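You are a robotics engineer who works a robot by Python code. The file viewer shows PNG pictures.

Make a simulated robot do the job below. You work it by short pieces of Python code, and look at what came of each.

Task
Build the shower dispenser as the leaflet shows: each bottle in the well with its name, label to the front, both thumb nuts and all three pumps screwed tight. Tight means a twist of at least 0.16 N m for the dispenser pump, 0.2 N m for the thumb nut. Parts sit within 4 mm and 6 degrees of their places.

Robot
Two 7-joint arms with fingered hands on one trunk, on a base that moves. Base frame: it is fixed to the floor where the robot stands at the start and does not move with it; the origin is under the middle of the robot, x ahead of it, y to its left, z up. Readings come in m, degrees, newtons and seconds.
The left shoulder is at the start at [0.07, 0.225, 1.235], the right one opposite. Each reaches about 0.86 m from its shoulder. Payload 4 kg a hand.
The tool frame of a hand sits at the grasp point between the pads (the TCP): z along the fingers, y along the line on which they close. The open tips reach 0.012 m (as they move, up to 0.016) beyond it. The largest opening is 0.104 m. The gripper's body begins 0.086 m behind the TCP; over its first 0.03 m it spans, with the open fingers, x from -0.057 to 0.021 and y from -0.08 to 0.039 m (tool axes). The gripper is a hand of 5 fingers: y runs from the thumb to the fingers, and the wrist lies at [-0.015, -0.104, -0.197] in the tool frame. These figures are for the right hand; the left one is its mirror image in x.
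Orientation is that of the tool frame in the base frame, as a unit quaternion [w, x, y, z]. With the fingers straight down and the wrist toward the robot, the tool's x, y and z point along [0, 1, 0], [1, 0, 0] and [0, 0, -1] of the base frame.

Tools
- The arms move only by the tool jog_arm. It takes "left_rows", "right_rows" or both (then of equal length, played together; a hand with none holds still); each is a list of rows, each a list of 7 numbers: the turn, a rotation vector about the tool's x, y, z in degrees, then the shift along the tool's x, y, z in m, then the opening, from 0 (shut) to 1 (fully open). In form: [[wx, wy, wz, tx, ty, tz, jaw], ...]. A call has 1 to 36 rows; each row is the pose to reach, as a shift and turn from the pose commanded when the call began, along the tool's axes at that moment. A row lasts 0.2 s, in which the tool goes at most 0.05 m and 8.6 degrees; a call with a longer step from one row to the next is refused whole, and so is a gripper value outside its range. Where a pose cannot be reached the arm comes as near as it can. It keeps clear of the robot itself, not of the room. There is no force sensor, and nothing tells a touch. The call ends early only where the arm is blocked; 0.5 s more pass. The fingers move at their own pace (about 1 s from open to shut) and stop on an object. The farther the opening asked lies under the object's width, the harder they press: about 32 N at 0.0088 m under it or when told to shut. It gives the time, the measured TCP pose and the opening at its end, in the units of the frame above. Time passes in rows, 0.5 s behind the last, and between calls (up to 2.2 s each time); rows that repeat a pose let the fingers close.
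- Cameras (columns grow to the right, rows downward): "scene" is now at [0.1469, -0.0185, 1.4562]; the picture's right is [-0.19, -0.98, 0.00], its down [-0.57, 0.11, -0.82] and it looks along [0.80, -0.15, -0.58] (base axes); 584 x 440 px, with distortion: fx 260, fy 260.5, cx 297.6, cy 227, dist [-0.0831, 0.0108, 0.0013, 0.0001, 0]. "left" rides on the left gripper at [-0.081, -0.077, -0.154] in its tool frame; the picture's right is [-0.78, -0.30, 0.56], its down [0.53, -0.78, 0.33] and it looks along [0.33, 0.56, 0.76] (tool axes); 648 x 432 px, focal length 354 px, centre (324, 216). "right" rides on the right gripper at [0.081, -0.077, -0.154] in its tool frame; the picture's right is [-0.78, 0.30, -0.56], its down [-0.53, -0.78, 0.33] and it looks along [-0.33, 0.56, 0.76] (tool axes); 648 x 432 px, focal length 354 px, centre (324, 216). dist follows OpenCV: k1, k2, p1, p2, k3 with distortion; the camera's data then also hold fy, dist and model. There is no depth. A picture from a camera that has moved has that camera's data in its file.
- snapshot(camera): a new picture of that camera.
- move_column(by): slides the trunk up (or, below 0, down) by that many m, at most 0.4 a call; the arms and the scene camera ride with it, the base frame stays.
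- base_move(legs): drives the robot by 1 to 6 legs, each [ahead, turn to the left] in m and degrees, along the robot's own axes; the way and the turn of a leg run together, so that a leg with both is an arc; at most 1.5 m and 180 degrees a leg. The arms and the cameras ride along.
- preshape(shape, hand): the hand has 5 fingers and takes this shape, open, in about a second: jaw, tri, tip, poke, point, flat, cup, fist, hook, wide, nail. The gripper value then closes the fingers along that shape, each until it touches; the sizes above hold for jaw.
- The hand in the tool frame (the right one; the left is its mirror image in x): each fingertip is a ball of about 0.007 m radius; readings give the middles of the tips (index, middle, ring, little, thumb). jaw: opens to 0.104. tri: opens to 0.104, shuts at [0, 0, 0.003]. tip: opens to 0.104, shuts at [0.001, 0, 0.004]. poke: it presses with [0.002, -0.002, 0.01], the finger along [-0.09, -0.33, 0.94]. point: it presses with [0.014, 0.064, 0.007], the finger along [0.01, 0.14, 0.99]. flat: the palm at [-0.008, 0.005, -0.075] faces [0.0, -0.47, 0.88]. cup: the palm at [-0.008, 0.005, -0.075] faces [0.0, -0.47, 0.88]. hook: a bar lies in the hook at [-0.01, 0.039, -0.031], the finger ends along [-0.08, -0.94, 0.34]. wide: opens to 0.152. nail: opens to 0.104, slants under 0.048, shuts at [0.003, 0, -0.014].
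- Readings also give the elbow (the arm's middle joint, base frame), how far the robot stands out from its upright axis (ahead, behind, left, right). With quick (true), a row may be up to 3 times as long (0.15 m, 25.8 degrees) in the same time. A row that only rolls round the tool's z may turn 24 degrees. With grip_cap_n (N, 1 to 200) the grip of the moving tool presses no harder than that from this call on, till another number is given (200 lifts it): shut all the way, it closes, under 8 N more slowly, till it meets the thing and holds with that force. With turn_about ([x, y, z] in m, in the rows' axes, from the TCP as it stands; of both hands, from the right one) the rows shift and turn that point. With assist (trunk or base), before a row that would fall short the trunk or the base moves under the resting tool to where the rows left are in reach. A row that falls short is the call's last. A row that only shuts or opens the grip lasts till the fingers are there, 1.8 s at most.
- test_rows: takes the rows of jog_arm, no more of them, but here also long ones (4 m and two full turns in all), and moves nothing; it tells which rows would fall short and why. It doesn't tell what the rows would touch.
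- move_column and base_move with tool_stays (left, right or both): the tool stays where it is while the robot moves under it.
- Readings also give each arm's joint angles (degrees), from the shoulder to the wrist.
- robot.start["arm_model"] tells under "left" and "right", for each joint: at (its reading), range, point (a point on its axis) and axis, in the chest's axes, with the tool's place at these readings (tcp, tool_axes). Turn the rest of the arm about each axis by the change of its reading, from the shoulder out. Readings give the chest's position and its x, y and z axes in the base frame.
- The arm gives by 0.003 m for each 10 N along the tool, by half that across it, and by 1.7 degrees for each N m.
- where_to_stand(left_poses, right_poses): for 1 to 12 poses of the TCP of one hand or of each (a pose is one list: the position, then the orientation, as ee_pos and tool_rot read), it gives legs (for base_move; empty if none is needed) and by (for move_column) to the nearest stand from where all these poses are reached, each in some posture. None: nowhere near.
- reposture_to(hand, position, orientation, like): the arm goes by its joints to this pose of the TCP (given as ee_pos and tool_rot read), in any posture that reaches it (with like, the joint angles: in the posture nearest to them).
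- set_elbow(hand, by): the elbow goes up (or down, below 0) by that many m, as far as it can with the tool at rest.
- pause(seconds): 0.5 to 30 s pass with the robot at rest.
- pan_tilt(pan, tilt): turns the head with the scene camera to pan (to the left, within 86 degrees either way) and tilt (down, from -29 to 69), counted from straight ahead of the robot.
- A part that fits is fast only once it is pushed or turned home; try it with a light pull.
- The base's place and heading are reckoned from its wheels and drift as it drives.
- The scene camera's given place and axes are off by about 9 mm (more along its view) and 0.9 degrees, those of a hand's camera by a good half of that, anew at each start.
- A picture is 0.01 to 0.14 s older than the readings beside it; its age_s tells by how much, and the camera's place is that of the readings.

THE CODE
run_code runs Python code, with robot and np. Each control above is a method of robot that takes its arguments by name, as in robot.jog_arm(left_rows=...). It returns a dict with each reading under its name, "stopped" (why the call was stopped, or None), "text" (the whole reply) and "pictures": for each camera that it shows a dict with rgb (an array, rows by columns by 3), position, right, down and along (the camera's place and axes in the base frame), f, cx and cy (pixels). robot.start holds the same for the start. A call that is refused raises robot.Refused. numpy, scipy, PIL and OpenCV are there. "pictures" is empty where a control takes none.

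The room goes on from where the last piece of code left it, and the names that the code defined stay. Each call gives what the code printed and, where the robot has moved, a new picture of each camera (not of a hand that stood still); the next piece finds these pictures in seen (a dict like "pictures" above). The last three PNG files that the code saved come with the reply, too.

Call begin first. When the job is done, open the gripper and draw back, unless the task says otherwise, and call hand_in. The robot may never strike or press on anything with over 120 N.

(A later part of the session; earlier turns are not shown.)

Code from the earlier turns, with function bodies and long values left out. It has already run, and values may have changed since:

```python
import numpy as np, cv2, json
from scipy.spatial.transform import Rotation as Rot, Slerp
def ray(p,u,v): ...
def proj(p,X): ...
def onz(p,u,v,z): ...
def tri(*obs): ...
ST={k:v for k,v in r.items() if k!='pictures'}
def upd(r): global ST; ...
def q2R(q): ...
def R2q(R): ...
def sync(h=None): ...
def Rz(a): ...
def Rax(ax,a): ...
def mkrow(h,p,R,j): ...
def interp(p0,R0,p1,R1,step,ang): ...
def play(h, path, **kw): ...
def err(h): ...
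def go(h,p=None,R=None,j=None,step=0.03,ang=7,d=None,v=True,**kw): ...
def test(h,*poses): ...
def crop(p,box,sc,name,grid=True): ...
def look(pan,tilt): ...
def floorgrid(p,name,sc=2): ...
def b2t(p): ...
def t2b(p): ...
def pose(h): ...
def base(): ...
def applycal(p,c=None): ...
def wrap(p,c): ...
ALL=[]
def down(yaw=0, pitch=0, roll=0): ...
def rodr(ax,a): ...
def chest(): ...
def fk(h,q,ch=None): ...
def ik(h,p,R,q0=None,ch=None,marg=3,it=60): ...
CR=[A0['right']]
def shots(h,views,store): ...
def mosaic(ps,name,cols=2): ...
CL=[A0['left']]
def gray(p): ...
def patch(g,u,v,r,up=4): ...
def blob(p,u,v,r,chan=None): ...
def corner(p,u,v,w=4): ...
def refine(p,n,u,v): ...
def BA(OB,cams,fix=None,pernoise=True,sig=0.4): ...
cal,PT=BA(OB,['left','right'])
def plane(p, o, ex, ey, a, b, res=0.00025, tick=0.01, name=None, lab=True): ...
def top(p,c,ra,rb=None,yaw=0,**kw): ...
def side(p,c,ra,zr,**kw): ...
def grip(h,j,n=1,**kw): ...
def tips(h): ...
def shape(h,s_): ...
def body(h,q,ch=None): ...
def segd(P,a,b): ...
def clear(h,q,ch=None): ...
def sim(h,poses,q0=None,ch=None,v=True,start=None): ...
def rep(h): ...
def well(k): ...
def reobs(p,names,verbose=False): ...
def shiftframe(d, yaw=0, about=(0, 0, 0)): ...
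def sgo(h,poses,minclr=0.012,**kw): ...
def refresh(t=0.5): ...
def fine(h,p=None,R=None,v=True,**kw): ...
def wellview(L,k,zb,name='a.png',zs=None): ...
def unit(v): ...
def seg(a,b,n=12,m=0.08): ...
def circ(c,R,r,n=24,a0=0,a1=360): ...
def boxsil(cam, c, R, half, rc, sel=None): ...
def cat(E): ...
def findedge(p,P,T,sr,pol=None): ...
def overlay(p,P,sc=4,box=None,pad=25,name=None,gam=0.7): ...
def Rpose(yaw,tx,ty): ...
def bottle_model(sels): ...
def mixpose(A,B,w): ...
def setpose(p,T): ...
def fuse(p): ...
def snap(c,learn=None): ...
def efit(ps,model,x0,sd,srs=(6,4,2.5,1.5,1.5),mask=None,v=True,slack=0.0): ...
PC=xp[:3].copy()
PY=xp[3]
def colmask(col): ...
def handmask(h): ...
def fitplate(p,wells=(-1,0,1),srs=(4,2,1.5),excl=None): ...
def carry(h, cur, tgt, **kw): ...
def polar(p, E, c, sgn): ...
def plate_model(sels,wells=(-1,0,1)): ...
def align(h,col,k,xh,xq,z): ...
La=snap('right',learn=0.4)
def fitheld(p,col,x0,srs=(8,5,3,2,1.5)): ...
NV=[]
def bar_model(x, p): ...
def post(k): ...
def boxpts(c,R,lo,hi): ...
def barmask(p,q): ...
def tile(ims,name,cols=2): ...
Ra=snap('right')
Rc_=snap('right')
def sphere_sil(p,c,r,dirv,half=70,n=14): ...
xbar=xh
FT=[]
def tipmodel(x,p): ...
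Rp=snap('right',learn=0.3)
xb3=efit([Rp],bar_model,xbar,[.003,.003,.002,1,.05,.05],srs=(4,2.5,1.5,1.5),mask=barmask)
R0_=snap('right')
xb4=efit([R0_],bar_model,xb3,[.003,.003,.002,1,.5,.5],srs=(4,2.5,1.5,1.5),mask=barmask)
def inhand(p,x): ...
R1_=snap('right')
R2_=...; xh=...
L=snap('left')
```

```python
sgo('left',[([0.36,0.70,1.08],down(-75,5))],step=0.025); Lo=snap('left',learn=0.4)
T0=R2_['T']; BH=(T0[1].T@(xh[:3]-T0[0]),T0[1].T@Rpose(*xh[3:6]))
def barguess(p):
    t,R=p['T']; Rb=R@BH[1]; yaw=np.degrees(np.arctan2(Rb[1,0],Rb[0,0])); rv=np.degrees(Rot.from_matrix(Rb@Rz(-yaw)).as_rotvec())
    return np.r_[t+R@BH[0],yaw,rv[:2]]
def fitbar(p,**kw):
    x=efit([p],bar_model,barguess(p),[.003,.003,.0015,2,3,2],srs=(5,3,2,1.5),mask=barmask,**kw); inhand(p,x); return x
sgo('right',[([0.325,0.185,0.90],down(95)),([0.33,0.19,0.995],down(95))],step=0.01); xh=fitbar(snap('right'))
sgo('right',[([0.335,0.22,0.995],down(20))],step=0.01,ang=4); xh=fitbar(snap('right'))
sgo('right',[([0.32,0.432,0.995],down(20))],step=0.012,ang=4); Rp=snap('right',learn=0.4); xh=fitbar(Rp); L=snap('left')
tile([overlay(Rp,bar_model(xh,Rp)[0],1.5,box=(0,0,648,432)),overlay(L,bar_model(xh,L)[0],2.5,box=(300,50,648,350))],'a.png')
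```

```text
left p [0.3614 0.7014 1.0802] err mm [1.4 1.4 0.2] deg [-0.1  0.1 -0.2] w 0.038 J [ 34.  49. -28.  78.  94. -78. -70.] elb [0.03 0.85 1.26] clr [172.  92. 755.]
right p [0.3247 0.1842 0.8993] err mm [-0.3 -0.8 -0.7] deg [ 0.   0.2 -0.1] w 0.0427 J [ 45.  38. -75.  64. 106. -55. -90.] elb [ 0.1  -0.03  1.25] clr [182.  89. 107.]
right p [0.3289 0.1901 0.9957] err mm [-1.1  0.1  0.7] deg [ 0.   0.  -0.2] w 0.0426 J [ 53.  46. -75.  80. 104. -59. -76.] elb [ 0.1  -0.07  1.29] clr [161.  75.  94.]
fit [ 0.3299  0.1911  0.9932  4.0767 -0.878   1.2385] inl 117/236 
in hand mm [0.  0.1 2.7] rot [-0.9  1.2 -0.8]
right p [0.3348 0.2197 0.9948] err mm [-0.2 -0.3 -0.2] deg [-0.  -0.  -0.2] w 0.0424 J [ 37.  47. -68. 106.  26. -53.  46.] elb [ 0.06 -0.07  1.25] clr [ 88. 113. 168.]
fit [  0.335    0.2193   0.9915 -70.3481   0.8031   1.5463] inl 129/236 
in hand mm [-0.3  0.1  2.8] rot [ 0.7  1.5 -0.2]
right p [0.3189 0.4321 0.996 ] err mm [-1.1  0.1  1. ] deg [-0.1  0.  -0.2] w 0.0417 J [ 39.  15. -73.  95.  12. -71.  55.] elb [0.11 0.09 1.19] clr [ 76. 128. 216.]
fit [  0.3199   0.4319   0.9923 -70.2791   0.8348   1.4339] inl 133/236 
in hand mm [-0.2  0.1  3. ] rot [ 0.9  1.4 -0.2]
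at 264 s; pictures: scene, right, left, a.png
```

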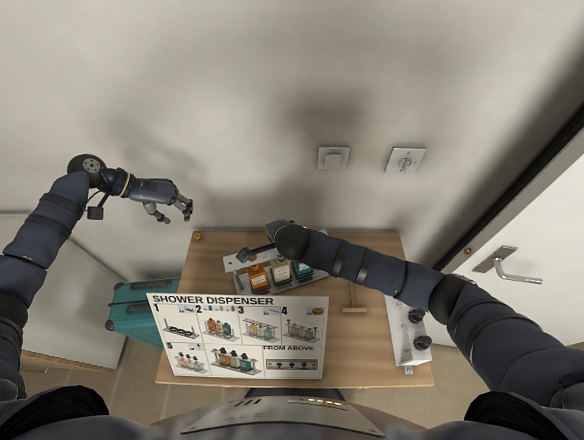

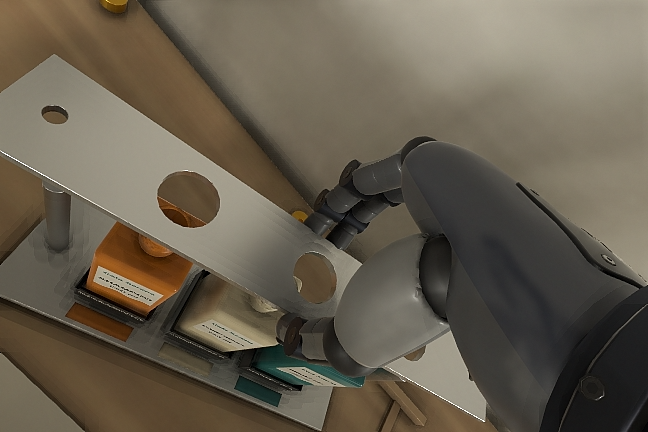

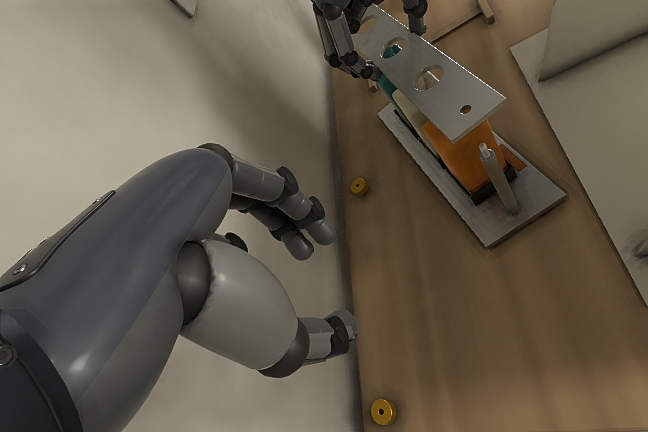

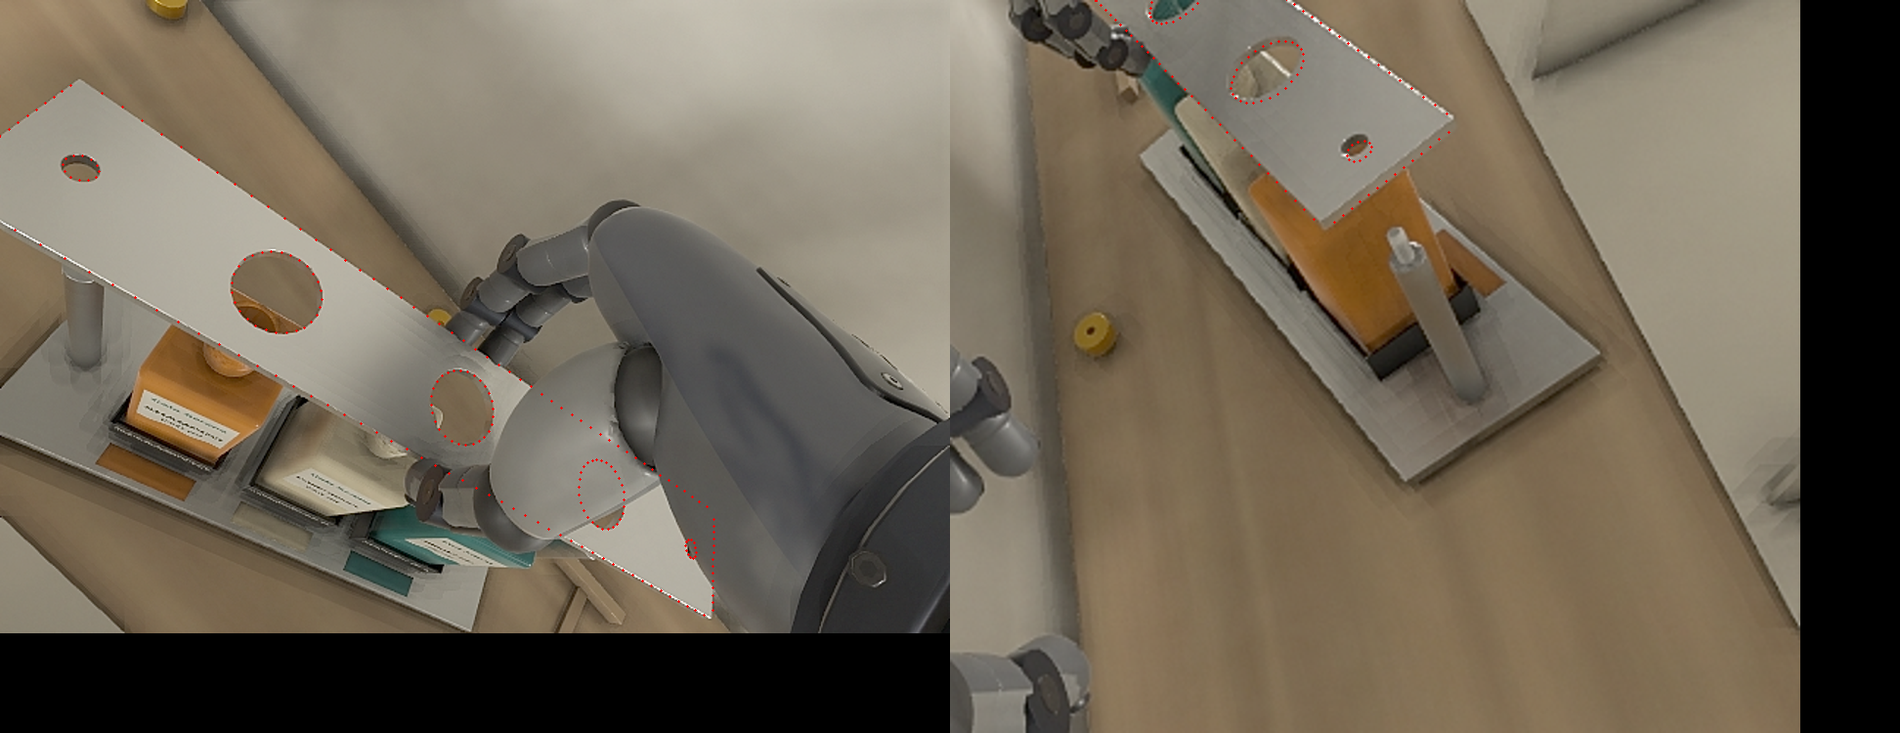

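```python
def full_model(sels):
    pm=plate_model(sels)
    def m(x,p):
        P,T,pol=pm(x[:4],p); R=Rz(x[3]); E=[]
        for k in(-1,1):
            c=x[:3]+R@[0,0.135*k,0]; d=c-p['position']; n=unit(np.array([-d[1],d[0],0]))
            for s_ in(-1,1): E.append(seg(c+s_*n*0.0065+[0,0,0.01],c+s_*n*0.0065+[0,0,0.115],24))
        Q,U=cat(E); return np.vstack([P,Q]),np.vstack([T,U]),np.r_[pol,np.zeros(len(Q))]
    return m
def fitfull(p,mask=None,x0=None):
    m=full_model({}); x=efit([p],m,np.r_[PC,PY] if x0 is None else x0,[.003,.003,.0006,1],srs=(4,2.5,1.5,1.5),mask=mask or handmask(p['cam'])); return x,m(x,p)[0]
for p in NV[:4]:
    xq,_=fitfull(p)
    for k in(1,0,-1):
        W=xq[:3]+Rz(xq[3])@[0,0.075*k,0.146]; u=proj(p,W)[0]
        if not(20<u[0]<330 and 15<u[1]<300): continue
        def mm(x,p): e=circ(x,np.eye(3),0.0092,36); return (*e,polar(p,[e],x,1))
        x=efit([p],mm,W,[.003,.003,.0003],srs=(4,2,1.5),v=False); print('   neck',k,(Rz(-xq[3])@(x-W)*1000).round(1))
carry('right',(xh[:3],Rpose(*xh[3:6])),(np.r_[PC[0],PC[1]+0.0005,0.963],Rz(PY-90)),step=0.006,ang=1)
Rp=snap('right',learn=0.3); xh=fitbar(Rp)
def notbar(xh,extra):
    def f(p,q):
        R=Rpose(*xh[3:6]); c=[xh[:3]+R@[a*0.154,b*0.027,z] for a in(-1,1) for b in(-1,1) for z in(0,-0.005)]
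        m=np.ones((432,648),np.uint8); cv2.fillPoly(m,[cv2.convexHull(proj(p,np.array(c)).astype(np.int32))],0)
        return (m[np.clip(q[:,1].astype(int),0,431),np.clip(q[:,0].astype(int),0,647)]>0)&extra(p,q)
    return f
xq,Pq=fitfull(Rp,notbar(xh,barmask))
overlay(Rp,np.vstack([Pq,bar_model(xh,Rp)[0]]),3,box=(0,40,520,432),name='a.png')
```

```text
fit [ 0.3212  0.4337  0.8082 19.9514] inl 148/384 
   neck 1 [0.1 0.2 0. ]
fit [ 0.32    0.4329  0.8072 19.7566] inl 159/384 
   neck 1 [0.2 0.1 0. ]
   neck 0 [ 0.5 -0.   0. ]
   neck -1 [-0.2 -0.4  0. ]
fit [ 0.3199  0.4329  0.8075 19.7069] inl 135/384 
   neck 0 [ 0.2 -0.1  0.1]
   neck -1 [-0.5 -0.4  0. ]
fit [ 0.3201  0.4326  0.8077 19.6583] inl 159/384 
   neck 0 [0.3 0.2 0. ]
   neck -1 [-0.3 -0.   0. ]
right p [0.3206 0.4325 0.9649] err mm [ 0.9 -0.1 -1.1] deg [ 0.3  0.1 -0.2] w 0.0417 J [ 38.  14. -75.  91.   8. -67.  57.] elb [0.11 0.1  1.18] clr [ 46. 129. 224.]
fit [  0.32     0.4326   0.9629 -70.1428   0.5663   0.2102] inl 142/236 
in hand mm [-0.1  0.1  3.1] rot [ 1.4  1.6 -0.3]
fit [ 0.3208  0.4319  0.8079 20.1231] inl 127/384
at 265 s; pictures: scene, right, a.png
```

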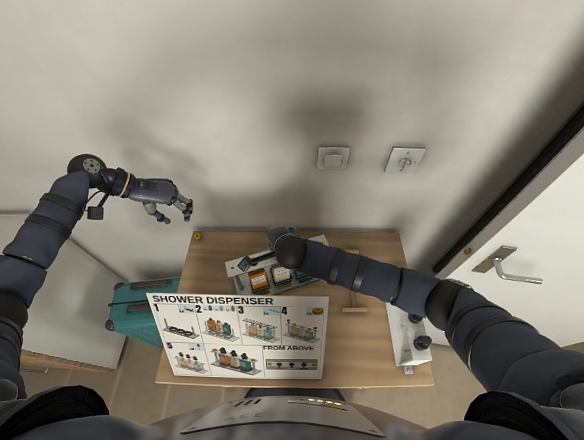

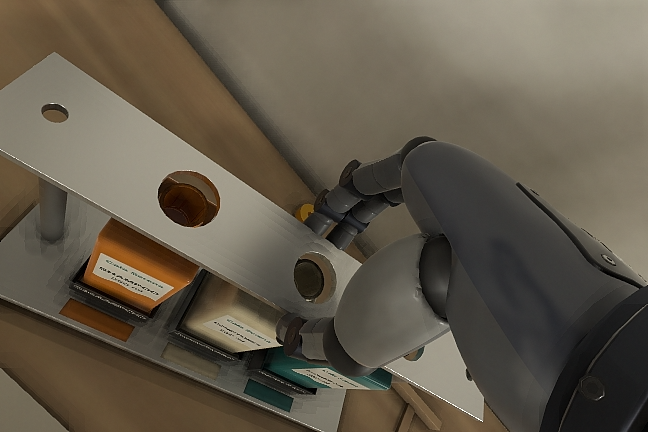

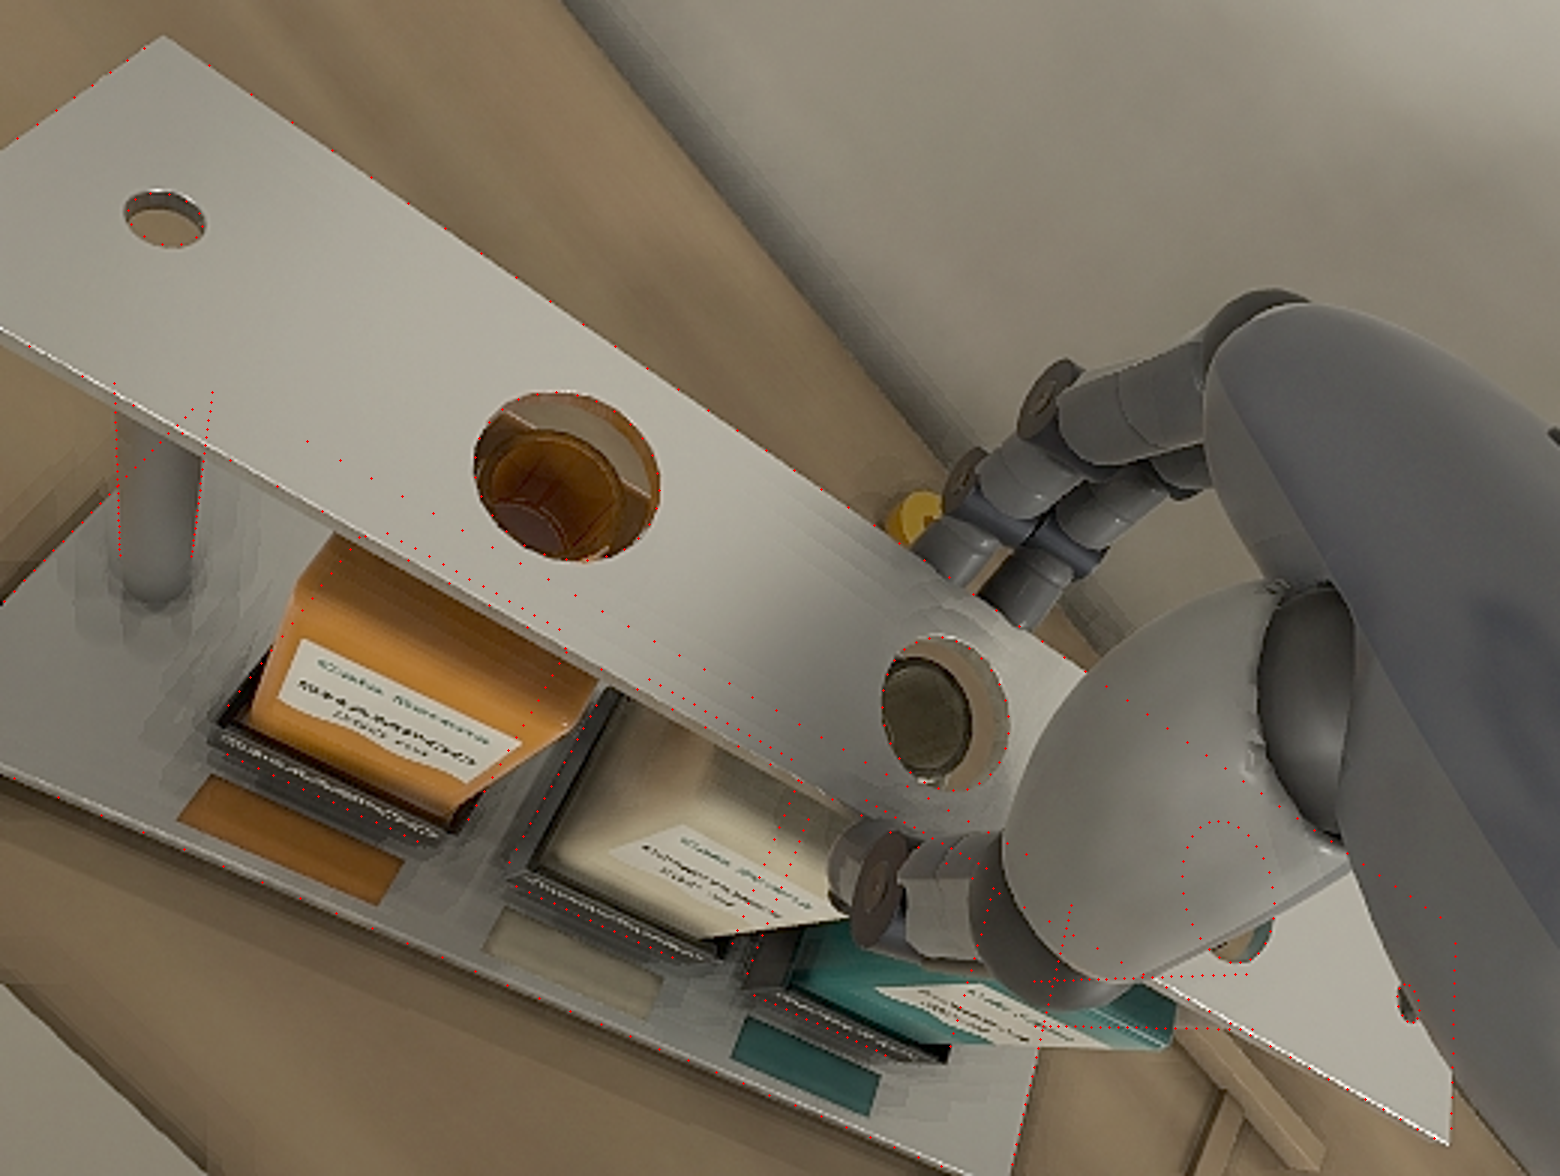

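```python
def neckoff(p,xh,z=0.954):
    out=[]
    for k in(1,0):
        Hc=xh[:3]+Rpose(*xh[3:6])@[-0.075*k,0,0]; W=np.r_[Hc[:2],z]
        def mm(x,p): e=circ(x,np.eye(3),0.0092,48); return (*e,polar(p,[e],x,1))
        hole=proj(p,circ(Hc,np.eye(3),0.0125,30)[0]).astype(np.float32)
        mk=lambda p,q: np.array([cv2.pointPolygonTest(hole,(float(a),float(b)),False)>0 for a,b in q])
        x=efit([p],mm,W,[.003,.003,.0002],srs=(4,2,1.5),v=False,mask=mk); out.append((x-Hc)[:2]); print('neck-hole',k,((x-Hc)*1000).round(1))
    return np.array(out)
o=neckoff(Rp,xh)
d=np.mean([o[0],o[1],xq[:2]-xh[:2]],0); print(d*1000)
carry('right',(xh[:3],Rpose(*xh[3:6])),(np.r_[xh[:2]+d,0.9535],Rz(19.9-90)),step=0.002,ang=1)
Rp=snap('right'); xh=fitbar(Rp); o=neckoff(Rp,xh); L=snap('left')
tile([crop(Rp,(0,40,520,432),1.8,None),crop(L,(340,0,600,230),3.2,None)],'a.png')
```

```text
neck-hole 1 [ 0.7 -0.1 -9.7]
neck-hole 0 [ 1.8 -1.8 -8.9]
[ 1.0716 -0.8835]
right p [0.3213 0.4319 0.9541] err mm [ 0.4  0.1 -2.5] deg [-0.2 -0.3  0.3] w 0.0417 J [ 37.  14. -75.  89.   7. -66.  57.] elb [0.11 0.1  1.18] clr [ 36. 128. 227.]
fit [  0.3209   0.4318   0.9517 -69.8106  -0.2261  -0.2263] inl 136/236 
in hand mm [-0.1  0.1  3.1] rot [ 1.3  1.6 -0.3]
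neck-hole 1 [-0.8  2.   2.7]
neck-hole 0 [-1.2  2.5  2.3]
at 267 s; pictures: scene, right, a.png
```

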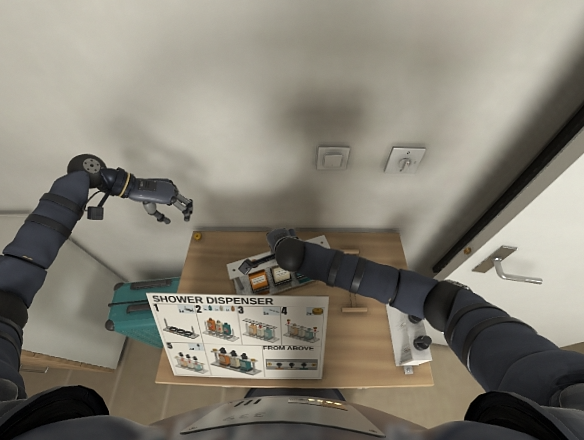

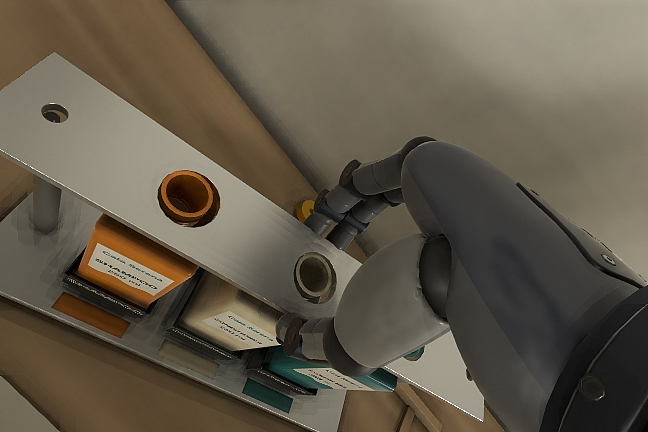

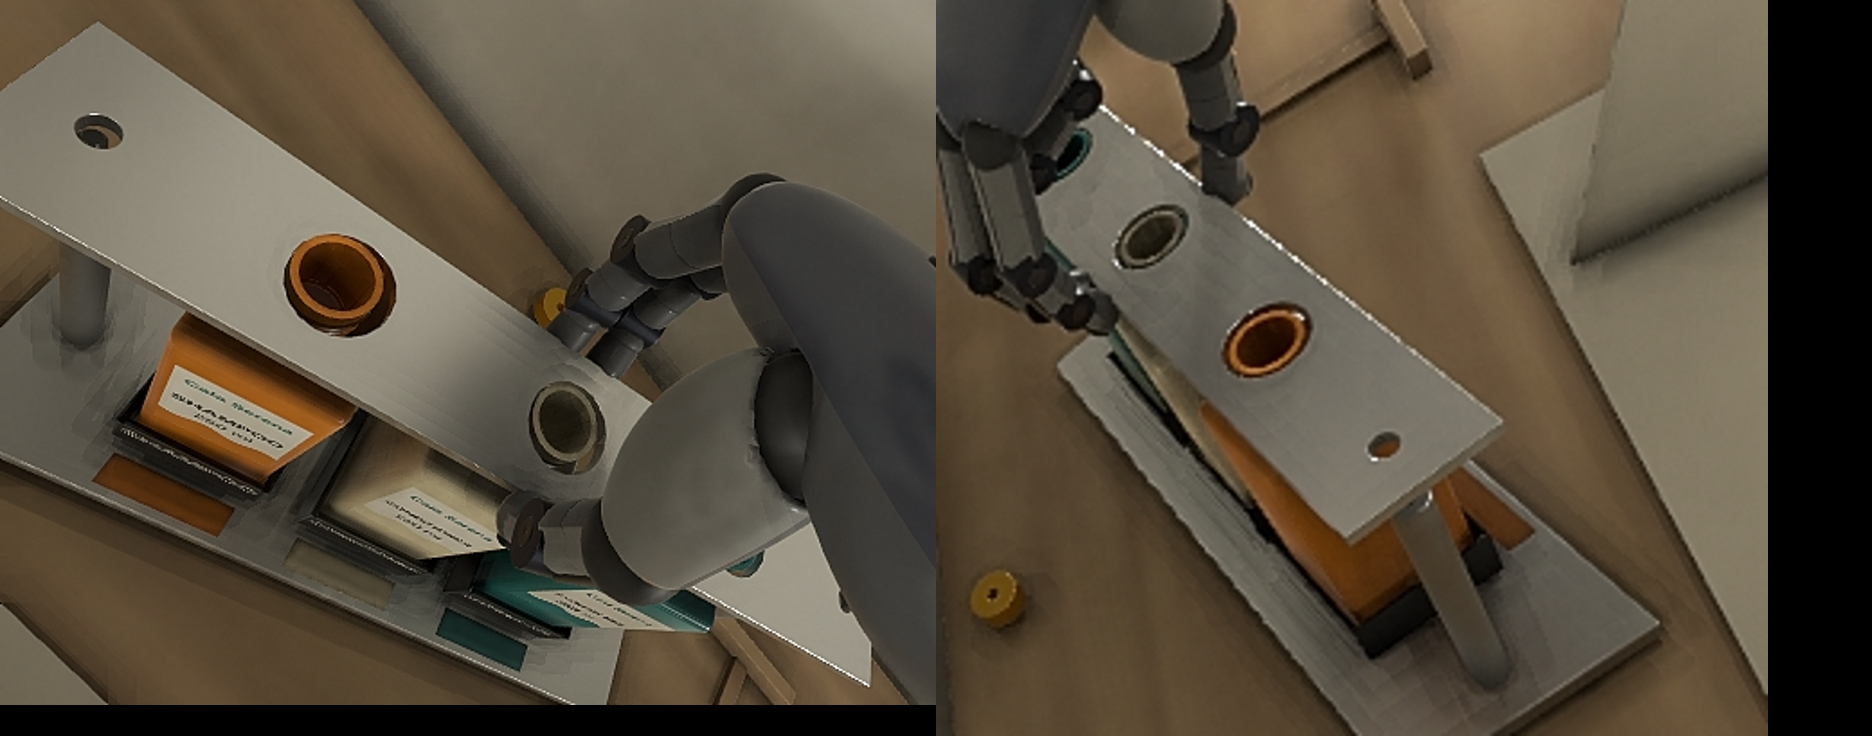

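```python
xhL=efit([L],bar_model,xh,[.004,.004,.002,1,1,.5],srs=(4,2.5,1.5,1.5))
def inbar(p,x):
    R=Rpose(*x[3:6]); q=dict(p); q['position']=R.T@(p['position']-x[:3])
    for k in('right','down','along'): q[k]=R.T@p[k]
    return q
A,B=inbar(Rp,xh),inbar(L,xhL)
for k in(1,0):
    def mm(x,p): e=circ(x,np.eye(3),0.0092,48); return (*e,polar(p,[e],x,1))
    x=efit([A,B],mm,[-0.075*k,0,0.001],[.003,.003,.003],srs=(4,2,1.5))
tile([plane(p,[a,0,0],[1,0,0],[0,1,0],(-0.02,0.02),(-0.02,0.02),res=0.0001,tick=0.005) for p in(A,B) for a in(-0.135,-0.075,0)],'a.png',3)
xq,Pq=fitfull(Rp,notbar(xh,barmask)); xqL,Pq=fitfull(L,notbar(xhL,handmask('left')))
print('plate-bar R',(Rz(-xh[3])@(xq[:3]-xh[:3])*1000).round(1),xq[3]-90-xh[3]); print('plate-bar L',(Rz(-xhL[3])@(xqL[:3]-xhL[:3])*1000).round(1),xqL[3]-90-xhL[3])
```

```text
fit [  0.3216   0.4294   0.9528 -69.8262   0.0428  -0.146 ] inl 177/236 
fit [-0.0771  0.0006  0.0015] inl 95/96 
fit [-0.0022  0.0003  0.0013] inl 96/96 
fit [ 0.3202  0.4334  0.8069 19.7314] inl 108/384 
fit [ 0.3209  0.4312  0.8078 19.6823] inl 158/384 
plate-bar R [  -1.8   -0.1 -144.8] -0.45798400395251804
plate-bar L [  -1.9   -0.1 -145. ] -0.4914957923776768
at 267 s; pictures: a.png
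```

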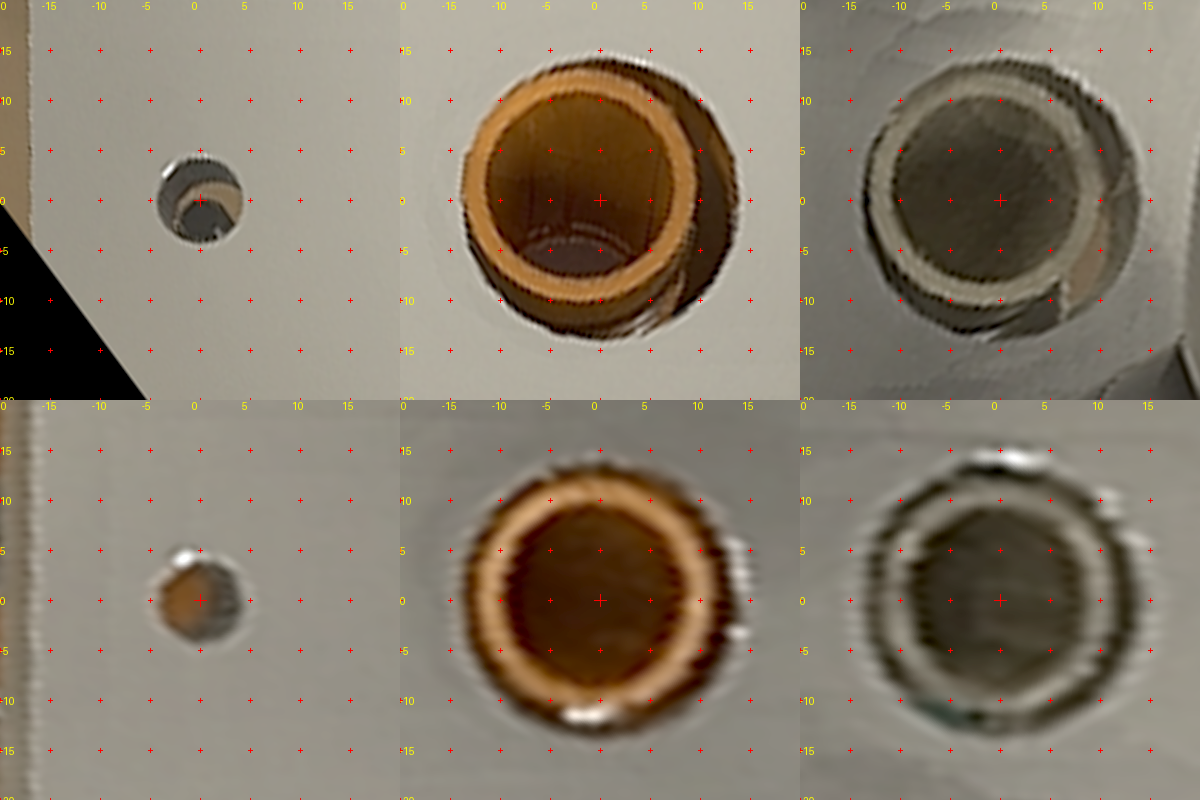

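```python
carry('right',(xh[:3],Rpose(*xh[3:6])),(xh[:3]+Rz(xh[3])@[-0.0019,0,0],Rz(xh[3]-0.43)),step=0.001,ang=0.3)
Rp=snap('right'); xh=fitbar(Rp); xq,Pq=fitfull(Rp,notbar(xh,barmask)); print('plate-bar R',(Rz(-xh[3])@(xq[:3]-xh[:3])*1000).round(1),xq[3]-90-xh[3])
go('right',d=[0,0,-0.009],step=0.0015)
Rp=snap('right'); xh=fitbar(Rp); xq,Pq=fitfull(Rp,notbar(xh,barmask)); print('plate-bar R',(Rz(-xh[3])@(xq[:3]-xh[:3])*1000).round(1),xq[3]-90-xh[3]); L=snap('left')
tile([crop(Rp,(0,40,520,432),1.8,None),crop(L,(340,0,600,230),3.2,None)],'a.png')
```

```text
right p [0.3204 0.4324 0.9552] err mm [ 0.2 -1.3 -1.4] deg [0.1 0.1 0.3] w 0.0417 J [ 37.  13. -75.  89.   7. -66.  57.] elb [0.11 0.1  1.18] clr [ 39. 127. 227.]
fit [  0.3204   0.4323   0.9521 -70.2341   0.8375   0.5538] inl 138/236 
in hand mm [-0.2  0.1  3.1] rot [ 1.9  1.8 -0.2]
fit [ 0.3199  0.4336  0.8069 19.8354] inl 122/384 
plate-bar R [  -1.3   -0.  -145.2] 0.06944624582206416
right p [0.3208 0.4333 0.9482] err mm [ 0.6 -0.4  0.6] deg [0.1 0.2 0.4] w 0.0417 J [ 37.  13. -75.  88.   7. -65.  57.] elb [0.1  0.11 1.18] clr [ 33. 127. 231.]
fit [  0.3217   0.4332   0.9449 -70.2123   0.1949   0.4003] inl 114/236 
in hand mm [-0.1  0.1  3.3] rot [ 1.3  1.7 -0.3]
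fit [ 0.3212  0.4324  0.8078 19.8577] inl 116/384 
plate-bar R [   0.6   -0.8 -137.2] 0.06996945250432418
at 269 s; pictures: scene, right, a.png
```

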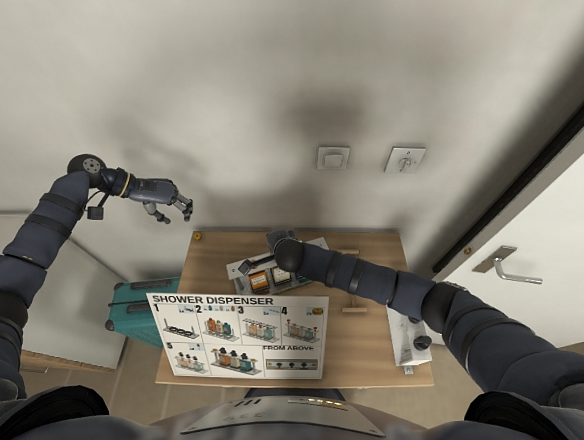

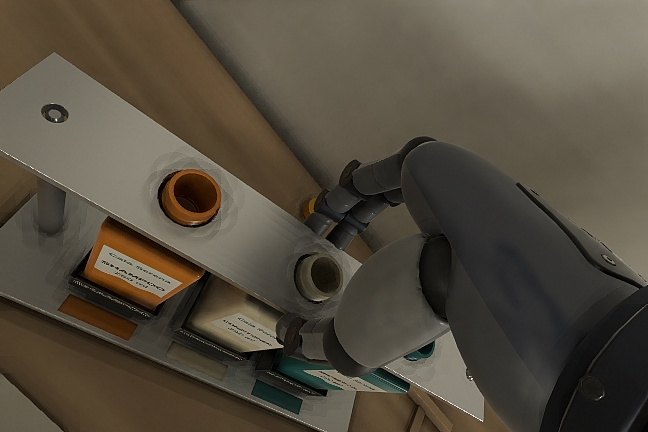

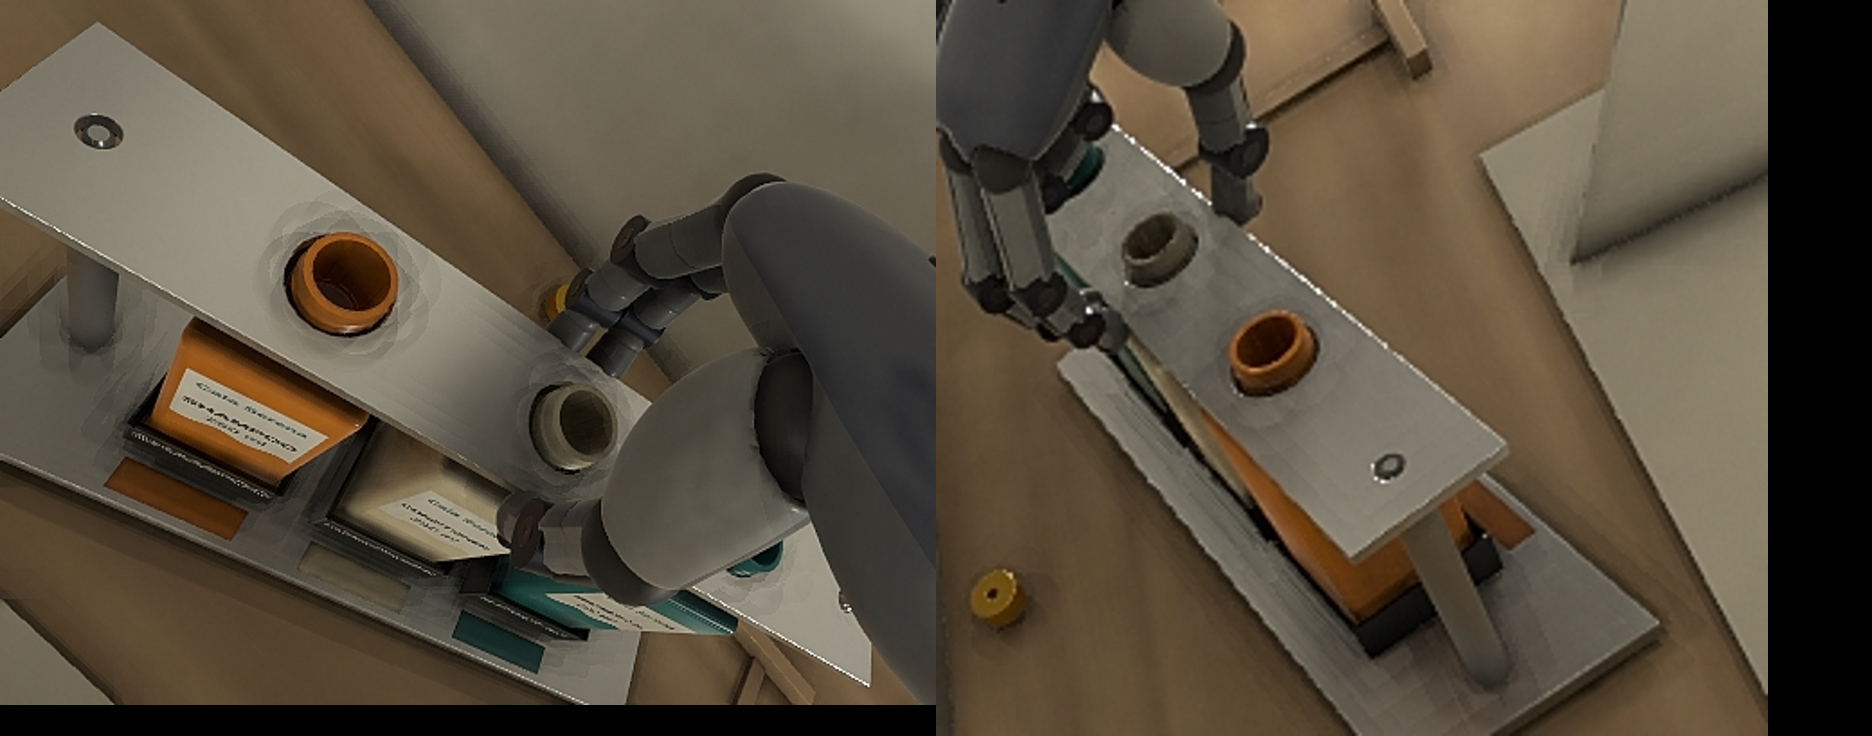

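```python
go('right',d=[0,0,-0.0105],step=0.0015); Rp=snap('right'); xh=fitbar(Rp)
grip('right',0.6,n=2)
go('right',d=[0,0,0.05],step=0.012); Rp=snap('right',learn=0.4); L=snap('left')
xs=efit([Rp],bar_model,np.r_[xh[:2],0.933,-70.2,0,0],[.003,.003,.002,1,1,1],srs=(5,3,2,1.5),mask=barmask)
xs=efit([L],bar_model,xs,[.003,.003,.002,1,1,1],srs=(5,3,2,1.5))
tile([crop(Rp,(0,40,520,432),1.8,None),crop(L,(340,0,600,230),3.2,None)],'a.png')
```

```text
right p [0.321  0.433  0.9371] err mm [ 0.7 -0.7  0. ] deg [0.1 0.1 0.1] w 0.042 J [ 36.  13. -75.  86.   6. -63.  57.] elb [0.1  0.11 1.17] clr [ 26. 128. 234.]
fit [  0.3215   0.4318   0.9337 -70.5895  -0.5114  -0.2378] inl 110/236 
in hand mm [-0.3  0.1  3.3] rot [ 0.6  1.1 -0.5]
right p [0.3206 0.4328 0.9885] err mm [ 0.3 -0.8  1.4] deg [0.1 0.2 0.1] w 0.0637 J [ 39.  14. -74.  94.  10. -71.  56.] elb [0.11 0.1  1.18] clr [ 65. 128. 220.]
fit [  0.3204   0.4328   0.933  -70.8339  -0.4232   0.2318] inl 134/236 
fit [  0.321    0.4297   0.9333 -70.6248  -0.1717   0.5348] inl 193/236
at 274 s; pictures: scene, right, a.png
```

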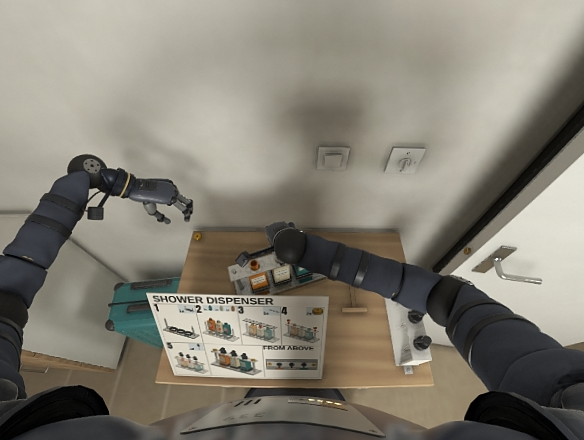

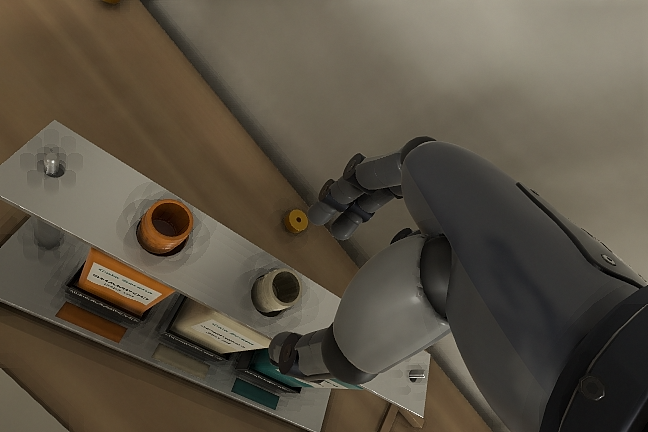

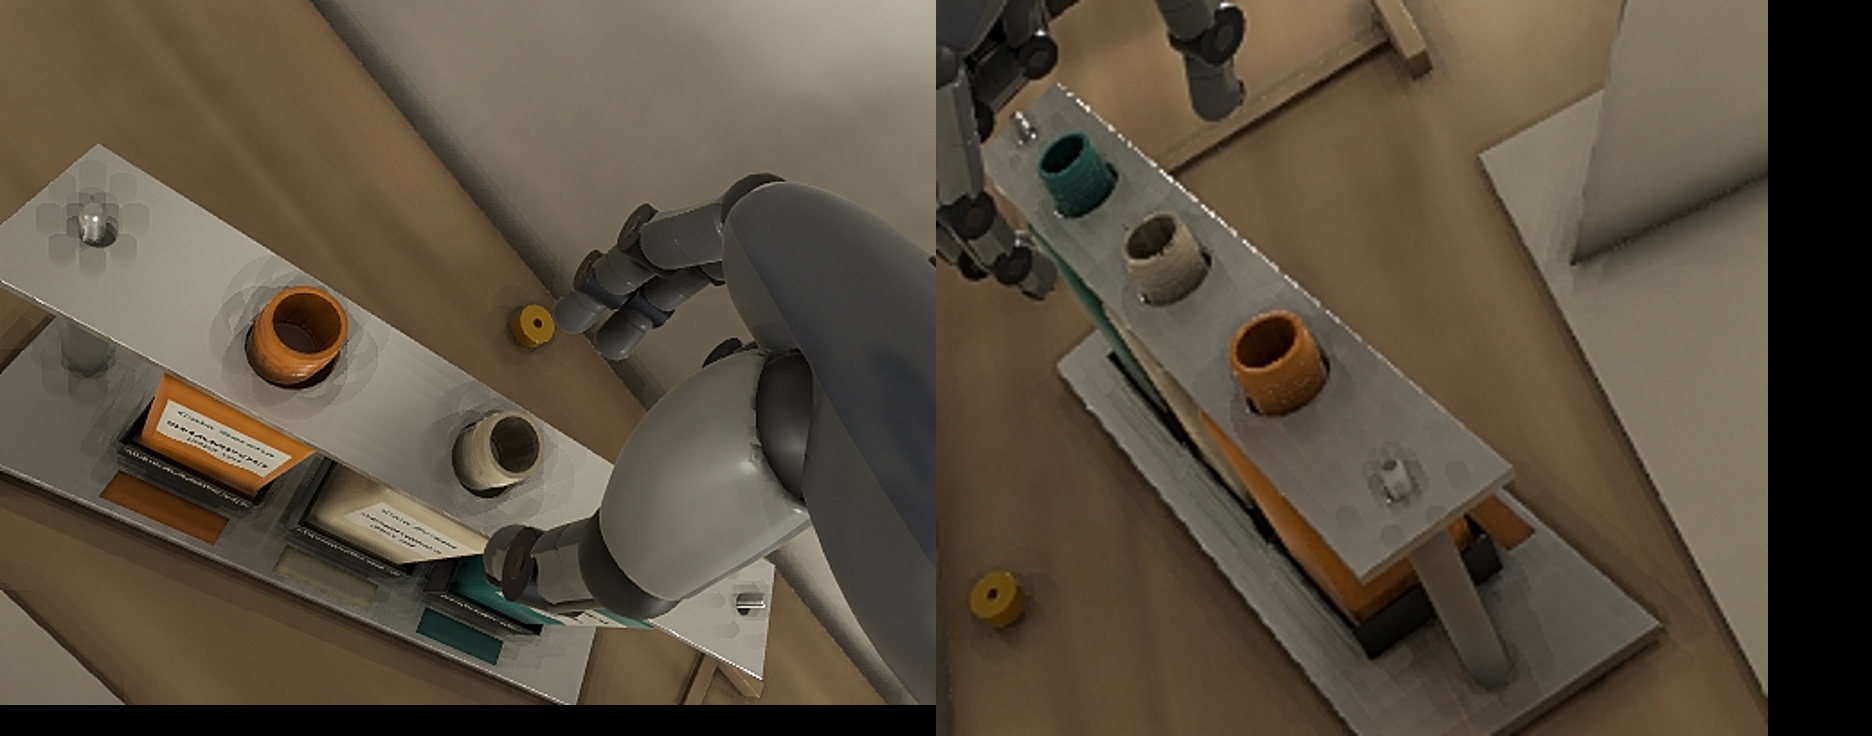

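```python
sgo('right',[([0.33,0.25,1.05],down(40)),([0.24,0.17,1.08],down(60))],step=0.025)
ND=dict(r=0.012,h=0.013)
def nut_model(x,p):
    # x: centre of top face, tilt X, tilt Y [, r, h]
    R=Rpose(0,x[3],x[4]); r_,h_=x[5:7] if len(x)>5 else (ND['r'],ND['h']); c=x[:3]
    v=R.T@(p['position']-c); a=np.degrees(np.arctan2(v[1],v[0]))
    E=[circ(c,R,r_,26,a+85,a+275),circ(c-R[:,2]*h_,R,r_,20,a-75,a+75)]
    n=R@np.array([-np.sin(np.radians(a)),np.cos(np.radians(a)),0])
    E+=[seg(c+s_*n*r_,c+s_*n*r_-R[:,2]*h_,4,0.2) for s_ in(-1,1)]
    E+=[circ(c,R,r_,16,a-70,a+70),circ(c,R,ND.get('ri',0.0026),12)]
    return cat(E)
lefts=[p for p in ALL if p['cam']=='left' and p['id']>=La['id']-60]
def sees(p,X):
    u=proj(p,X)[0]; return (X-p['position'])@p['along']>0 and 15<u[0]<633 and 15<u[1]<417 and handmask(p['cam'])(p,u[None])[0]
ps=[CR[2],CR[7],CR[8],CR[9],CR[12],CL[4],CL[5],CL[8]]
xn1=efit(ps,nut_model,[*PT['n1'],0,0,0.012,0.013],[.002,.002,.002,.01,.01,.002,.003],srs=(3,2,1.5),slack=0.0008); o1=overlay(ps[1],nut_model(xn1,ps[1])[0]+efit.off[1],10,pad=10)
ps=[CL[0],CL[1],CL[2],Lo,NV[0]]
xn2=efit(ps,nut_model,[0.4716,0.754,0.813,0,0,0.012,0.013],[.003,.003,.002,.01,.01,.002,.003],srs=(4,2,1.5),slack=0.0008); o2=overlay(ps[3],nut_model(xn2,ps[3])[0]+efit.off[3],10,pad=10)
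tile([o1,o2],'a.png')
i=[k for k,p in enumerate(ALL) if p['cam']=='left' and abs(p['T'][0][1]-0.5)<0.01 and abs(p['T'][0][2]-1.12)<0.01][0]
Lx=ALL[i]; t,R=ALL[i-1]['T']; print(t)
tile([plane(Lx,t+R[:,1]*y,R[:,0],-R[:,2],(-0.08,0.06),(-0.02,0.14),res=0.00025) for y in(0.035,0.01)],'b.png')
print('switch plate corners',tri((CR[3],381,24),(CR[4],443,84),(CR[5],317,86),(CR[6],265,58)),tri((CR[3],429,97),(CR[4],481,151),(CR[5],366,136),(CR[6],327,112)))
S=snap('scene'); print(S['position'],base())
```

```text
right p [0.3306 0.2501 1.0482] err mm [ 0.6  0.1 -1.8] deg [ 0.1 -0.3 -0.3] w 0.0637 J [ 47.  49. -71. 109.  46. -50.  23.] elb [ 0.08 -0.08  1.28] clr [130.  95. 149.]
right p [0.2386 0.1679 1.079 ] err mm [-1.4 -2.1 -1. ] deg [-0.   0.2  0.1] w 0.0637 J [ 48.  72. -74. 122.  75. -40. -14.] elb [-0.   -0.15  1.36] clr [129. 172. 151.]
fit [ 0.4689  0.4366  0.8148  0.     -0.0001  0.0128  0.0086] inl 556/656 slack 0.6
fit [ 0.472   0.7536  0.8142 -0.     -0.0001  0.0129  0.0005] inl 409/410 slack 0.5
[0.3142 0.1955 0.9302]
switch plate corners (array([0.5203, 0.3289, 1.1099]), array([0.0048, 0.0029, 0.002 , 0.0016])) (array([0.5194, 0.2431, 1.1099]), array([0.0035, 0.0018, 0.0013, 0.0019]))
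[-0.0382  0.3825  1.6255] (np.float64(-0.16662138111336577), np.float64(0.38287009073314965), np.float64(0.6000000000000085))
at 279 s; pictures: scene, right, a.png, b.png
```

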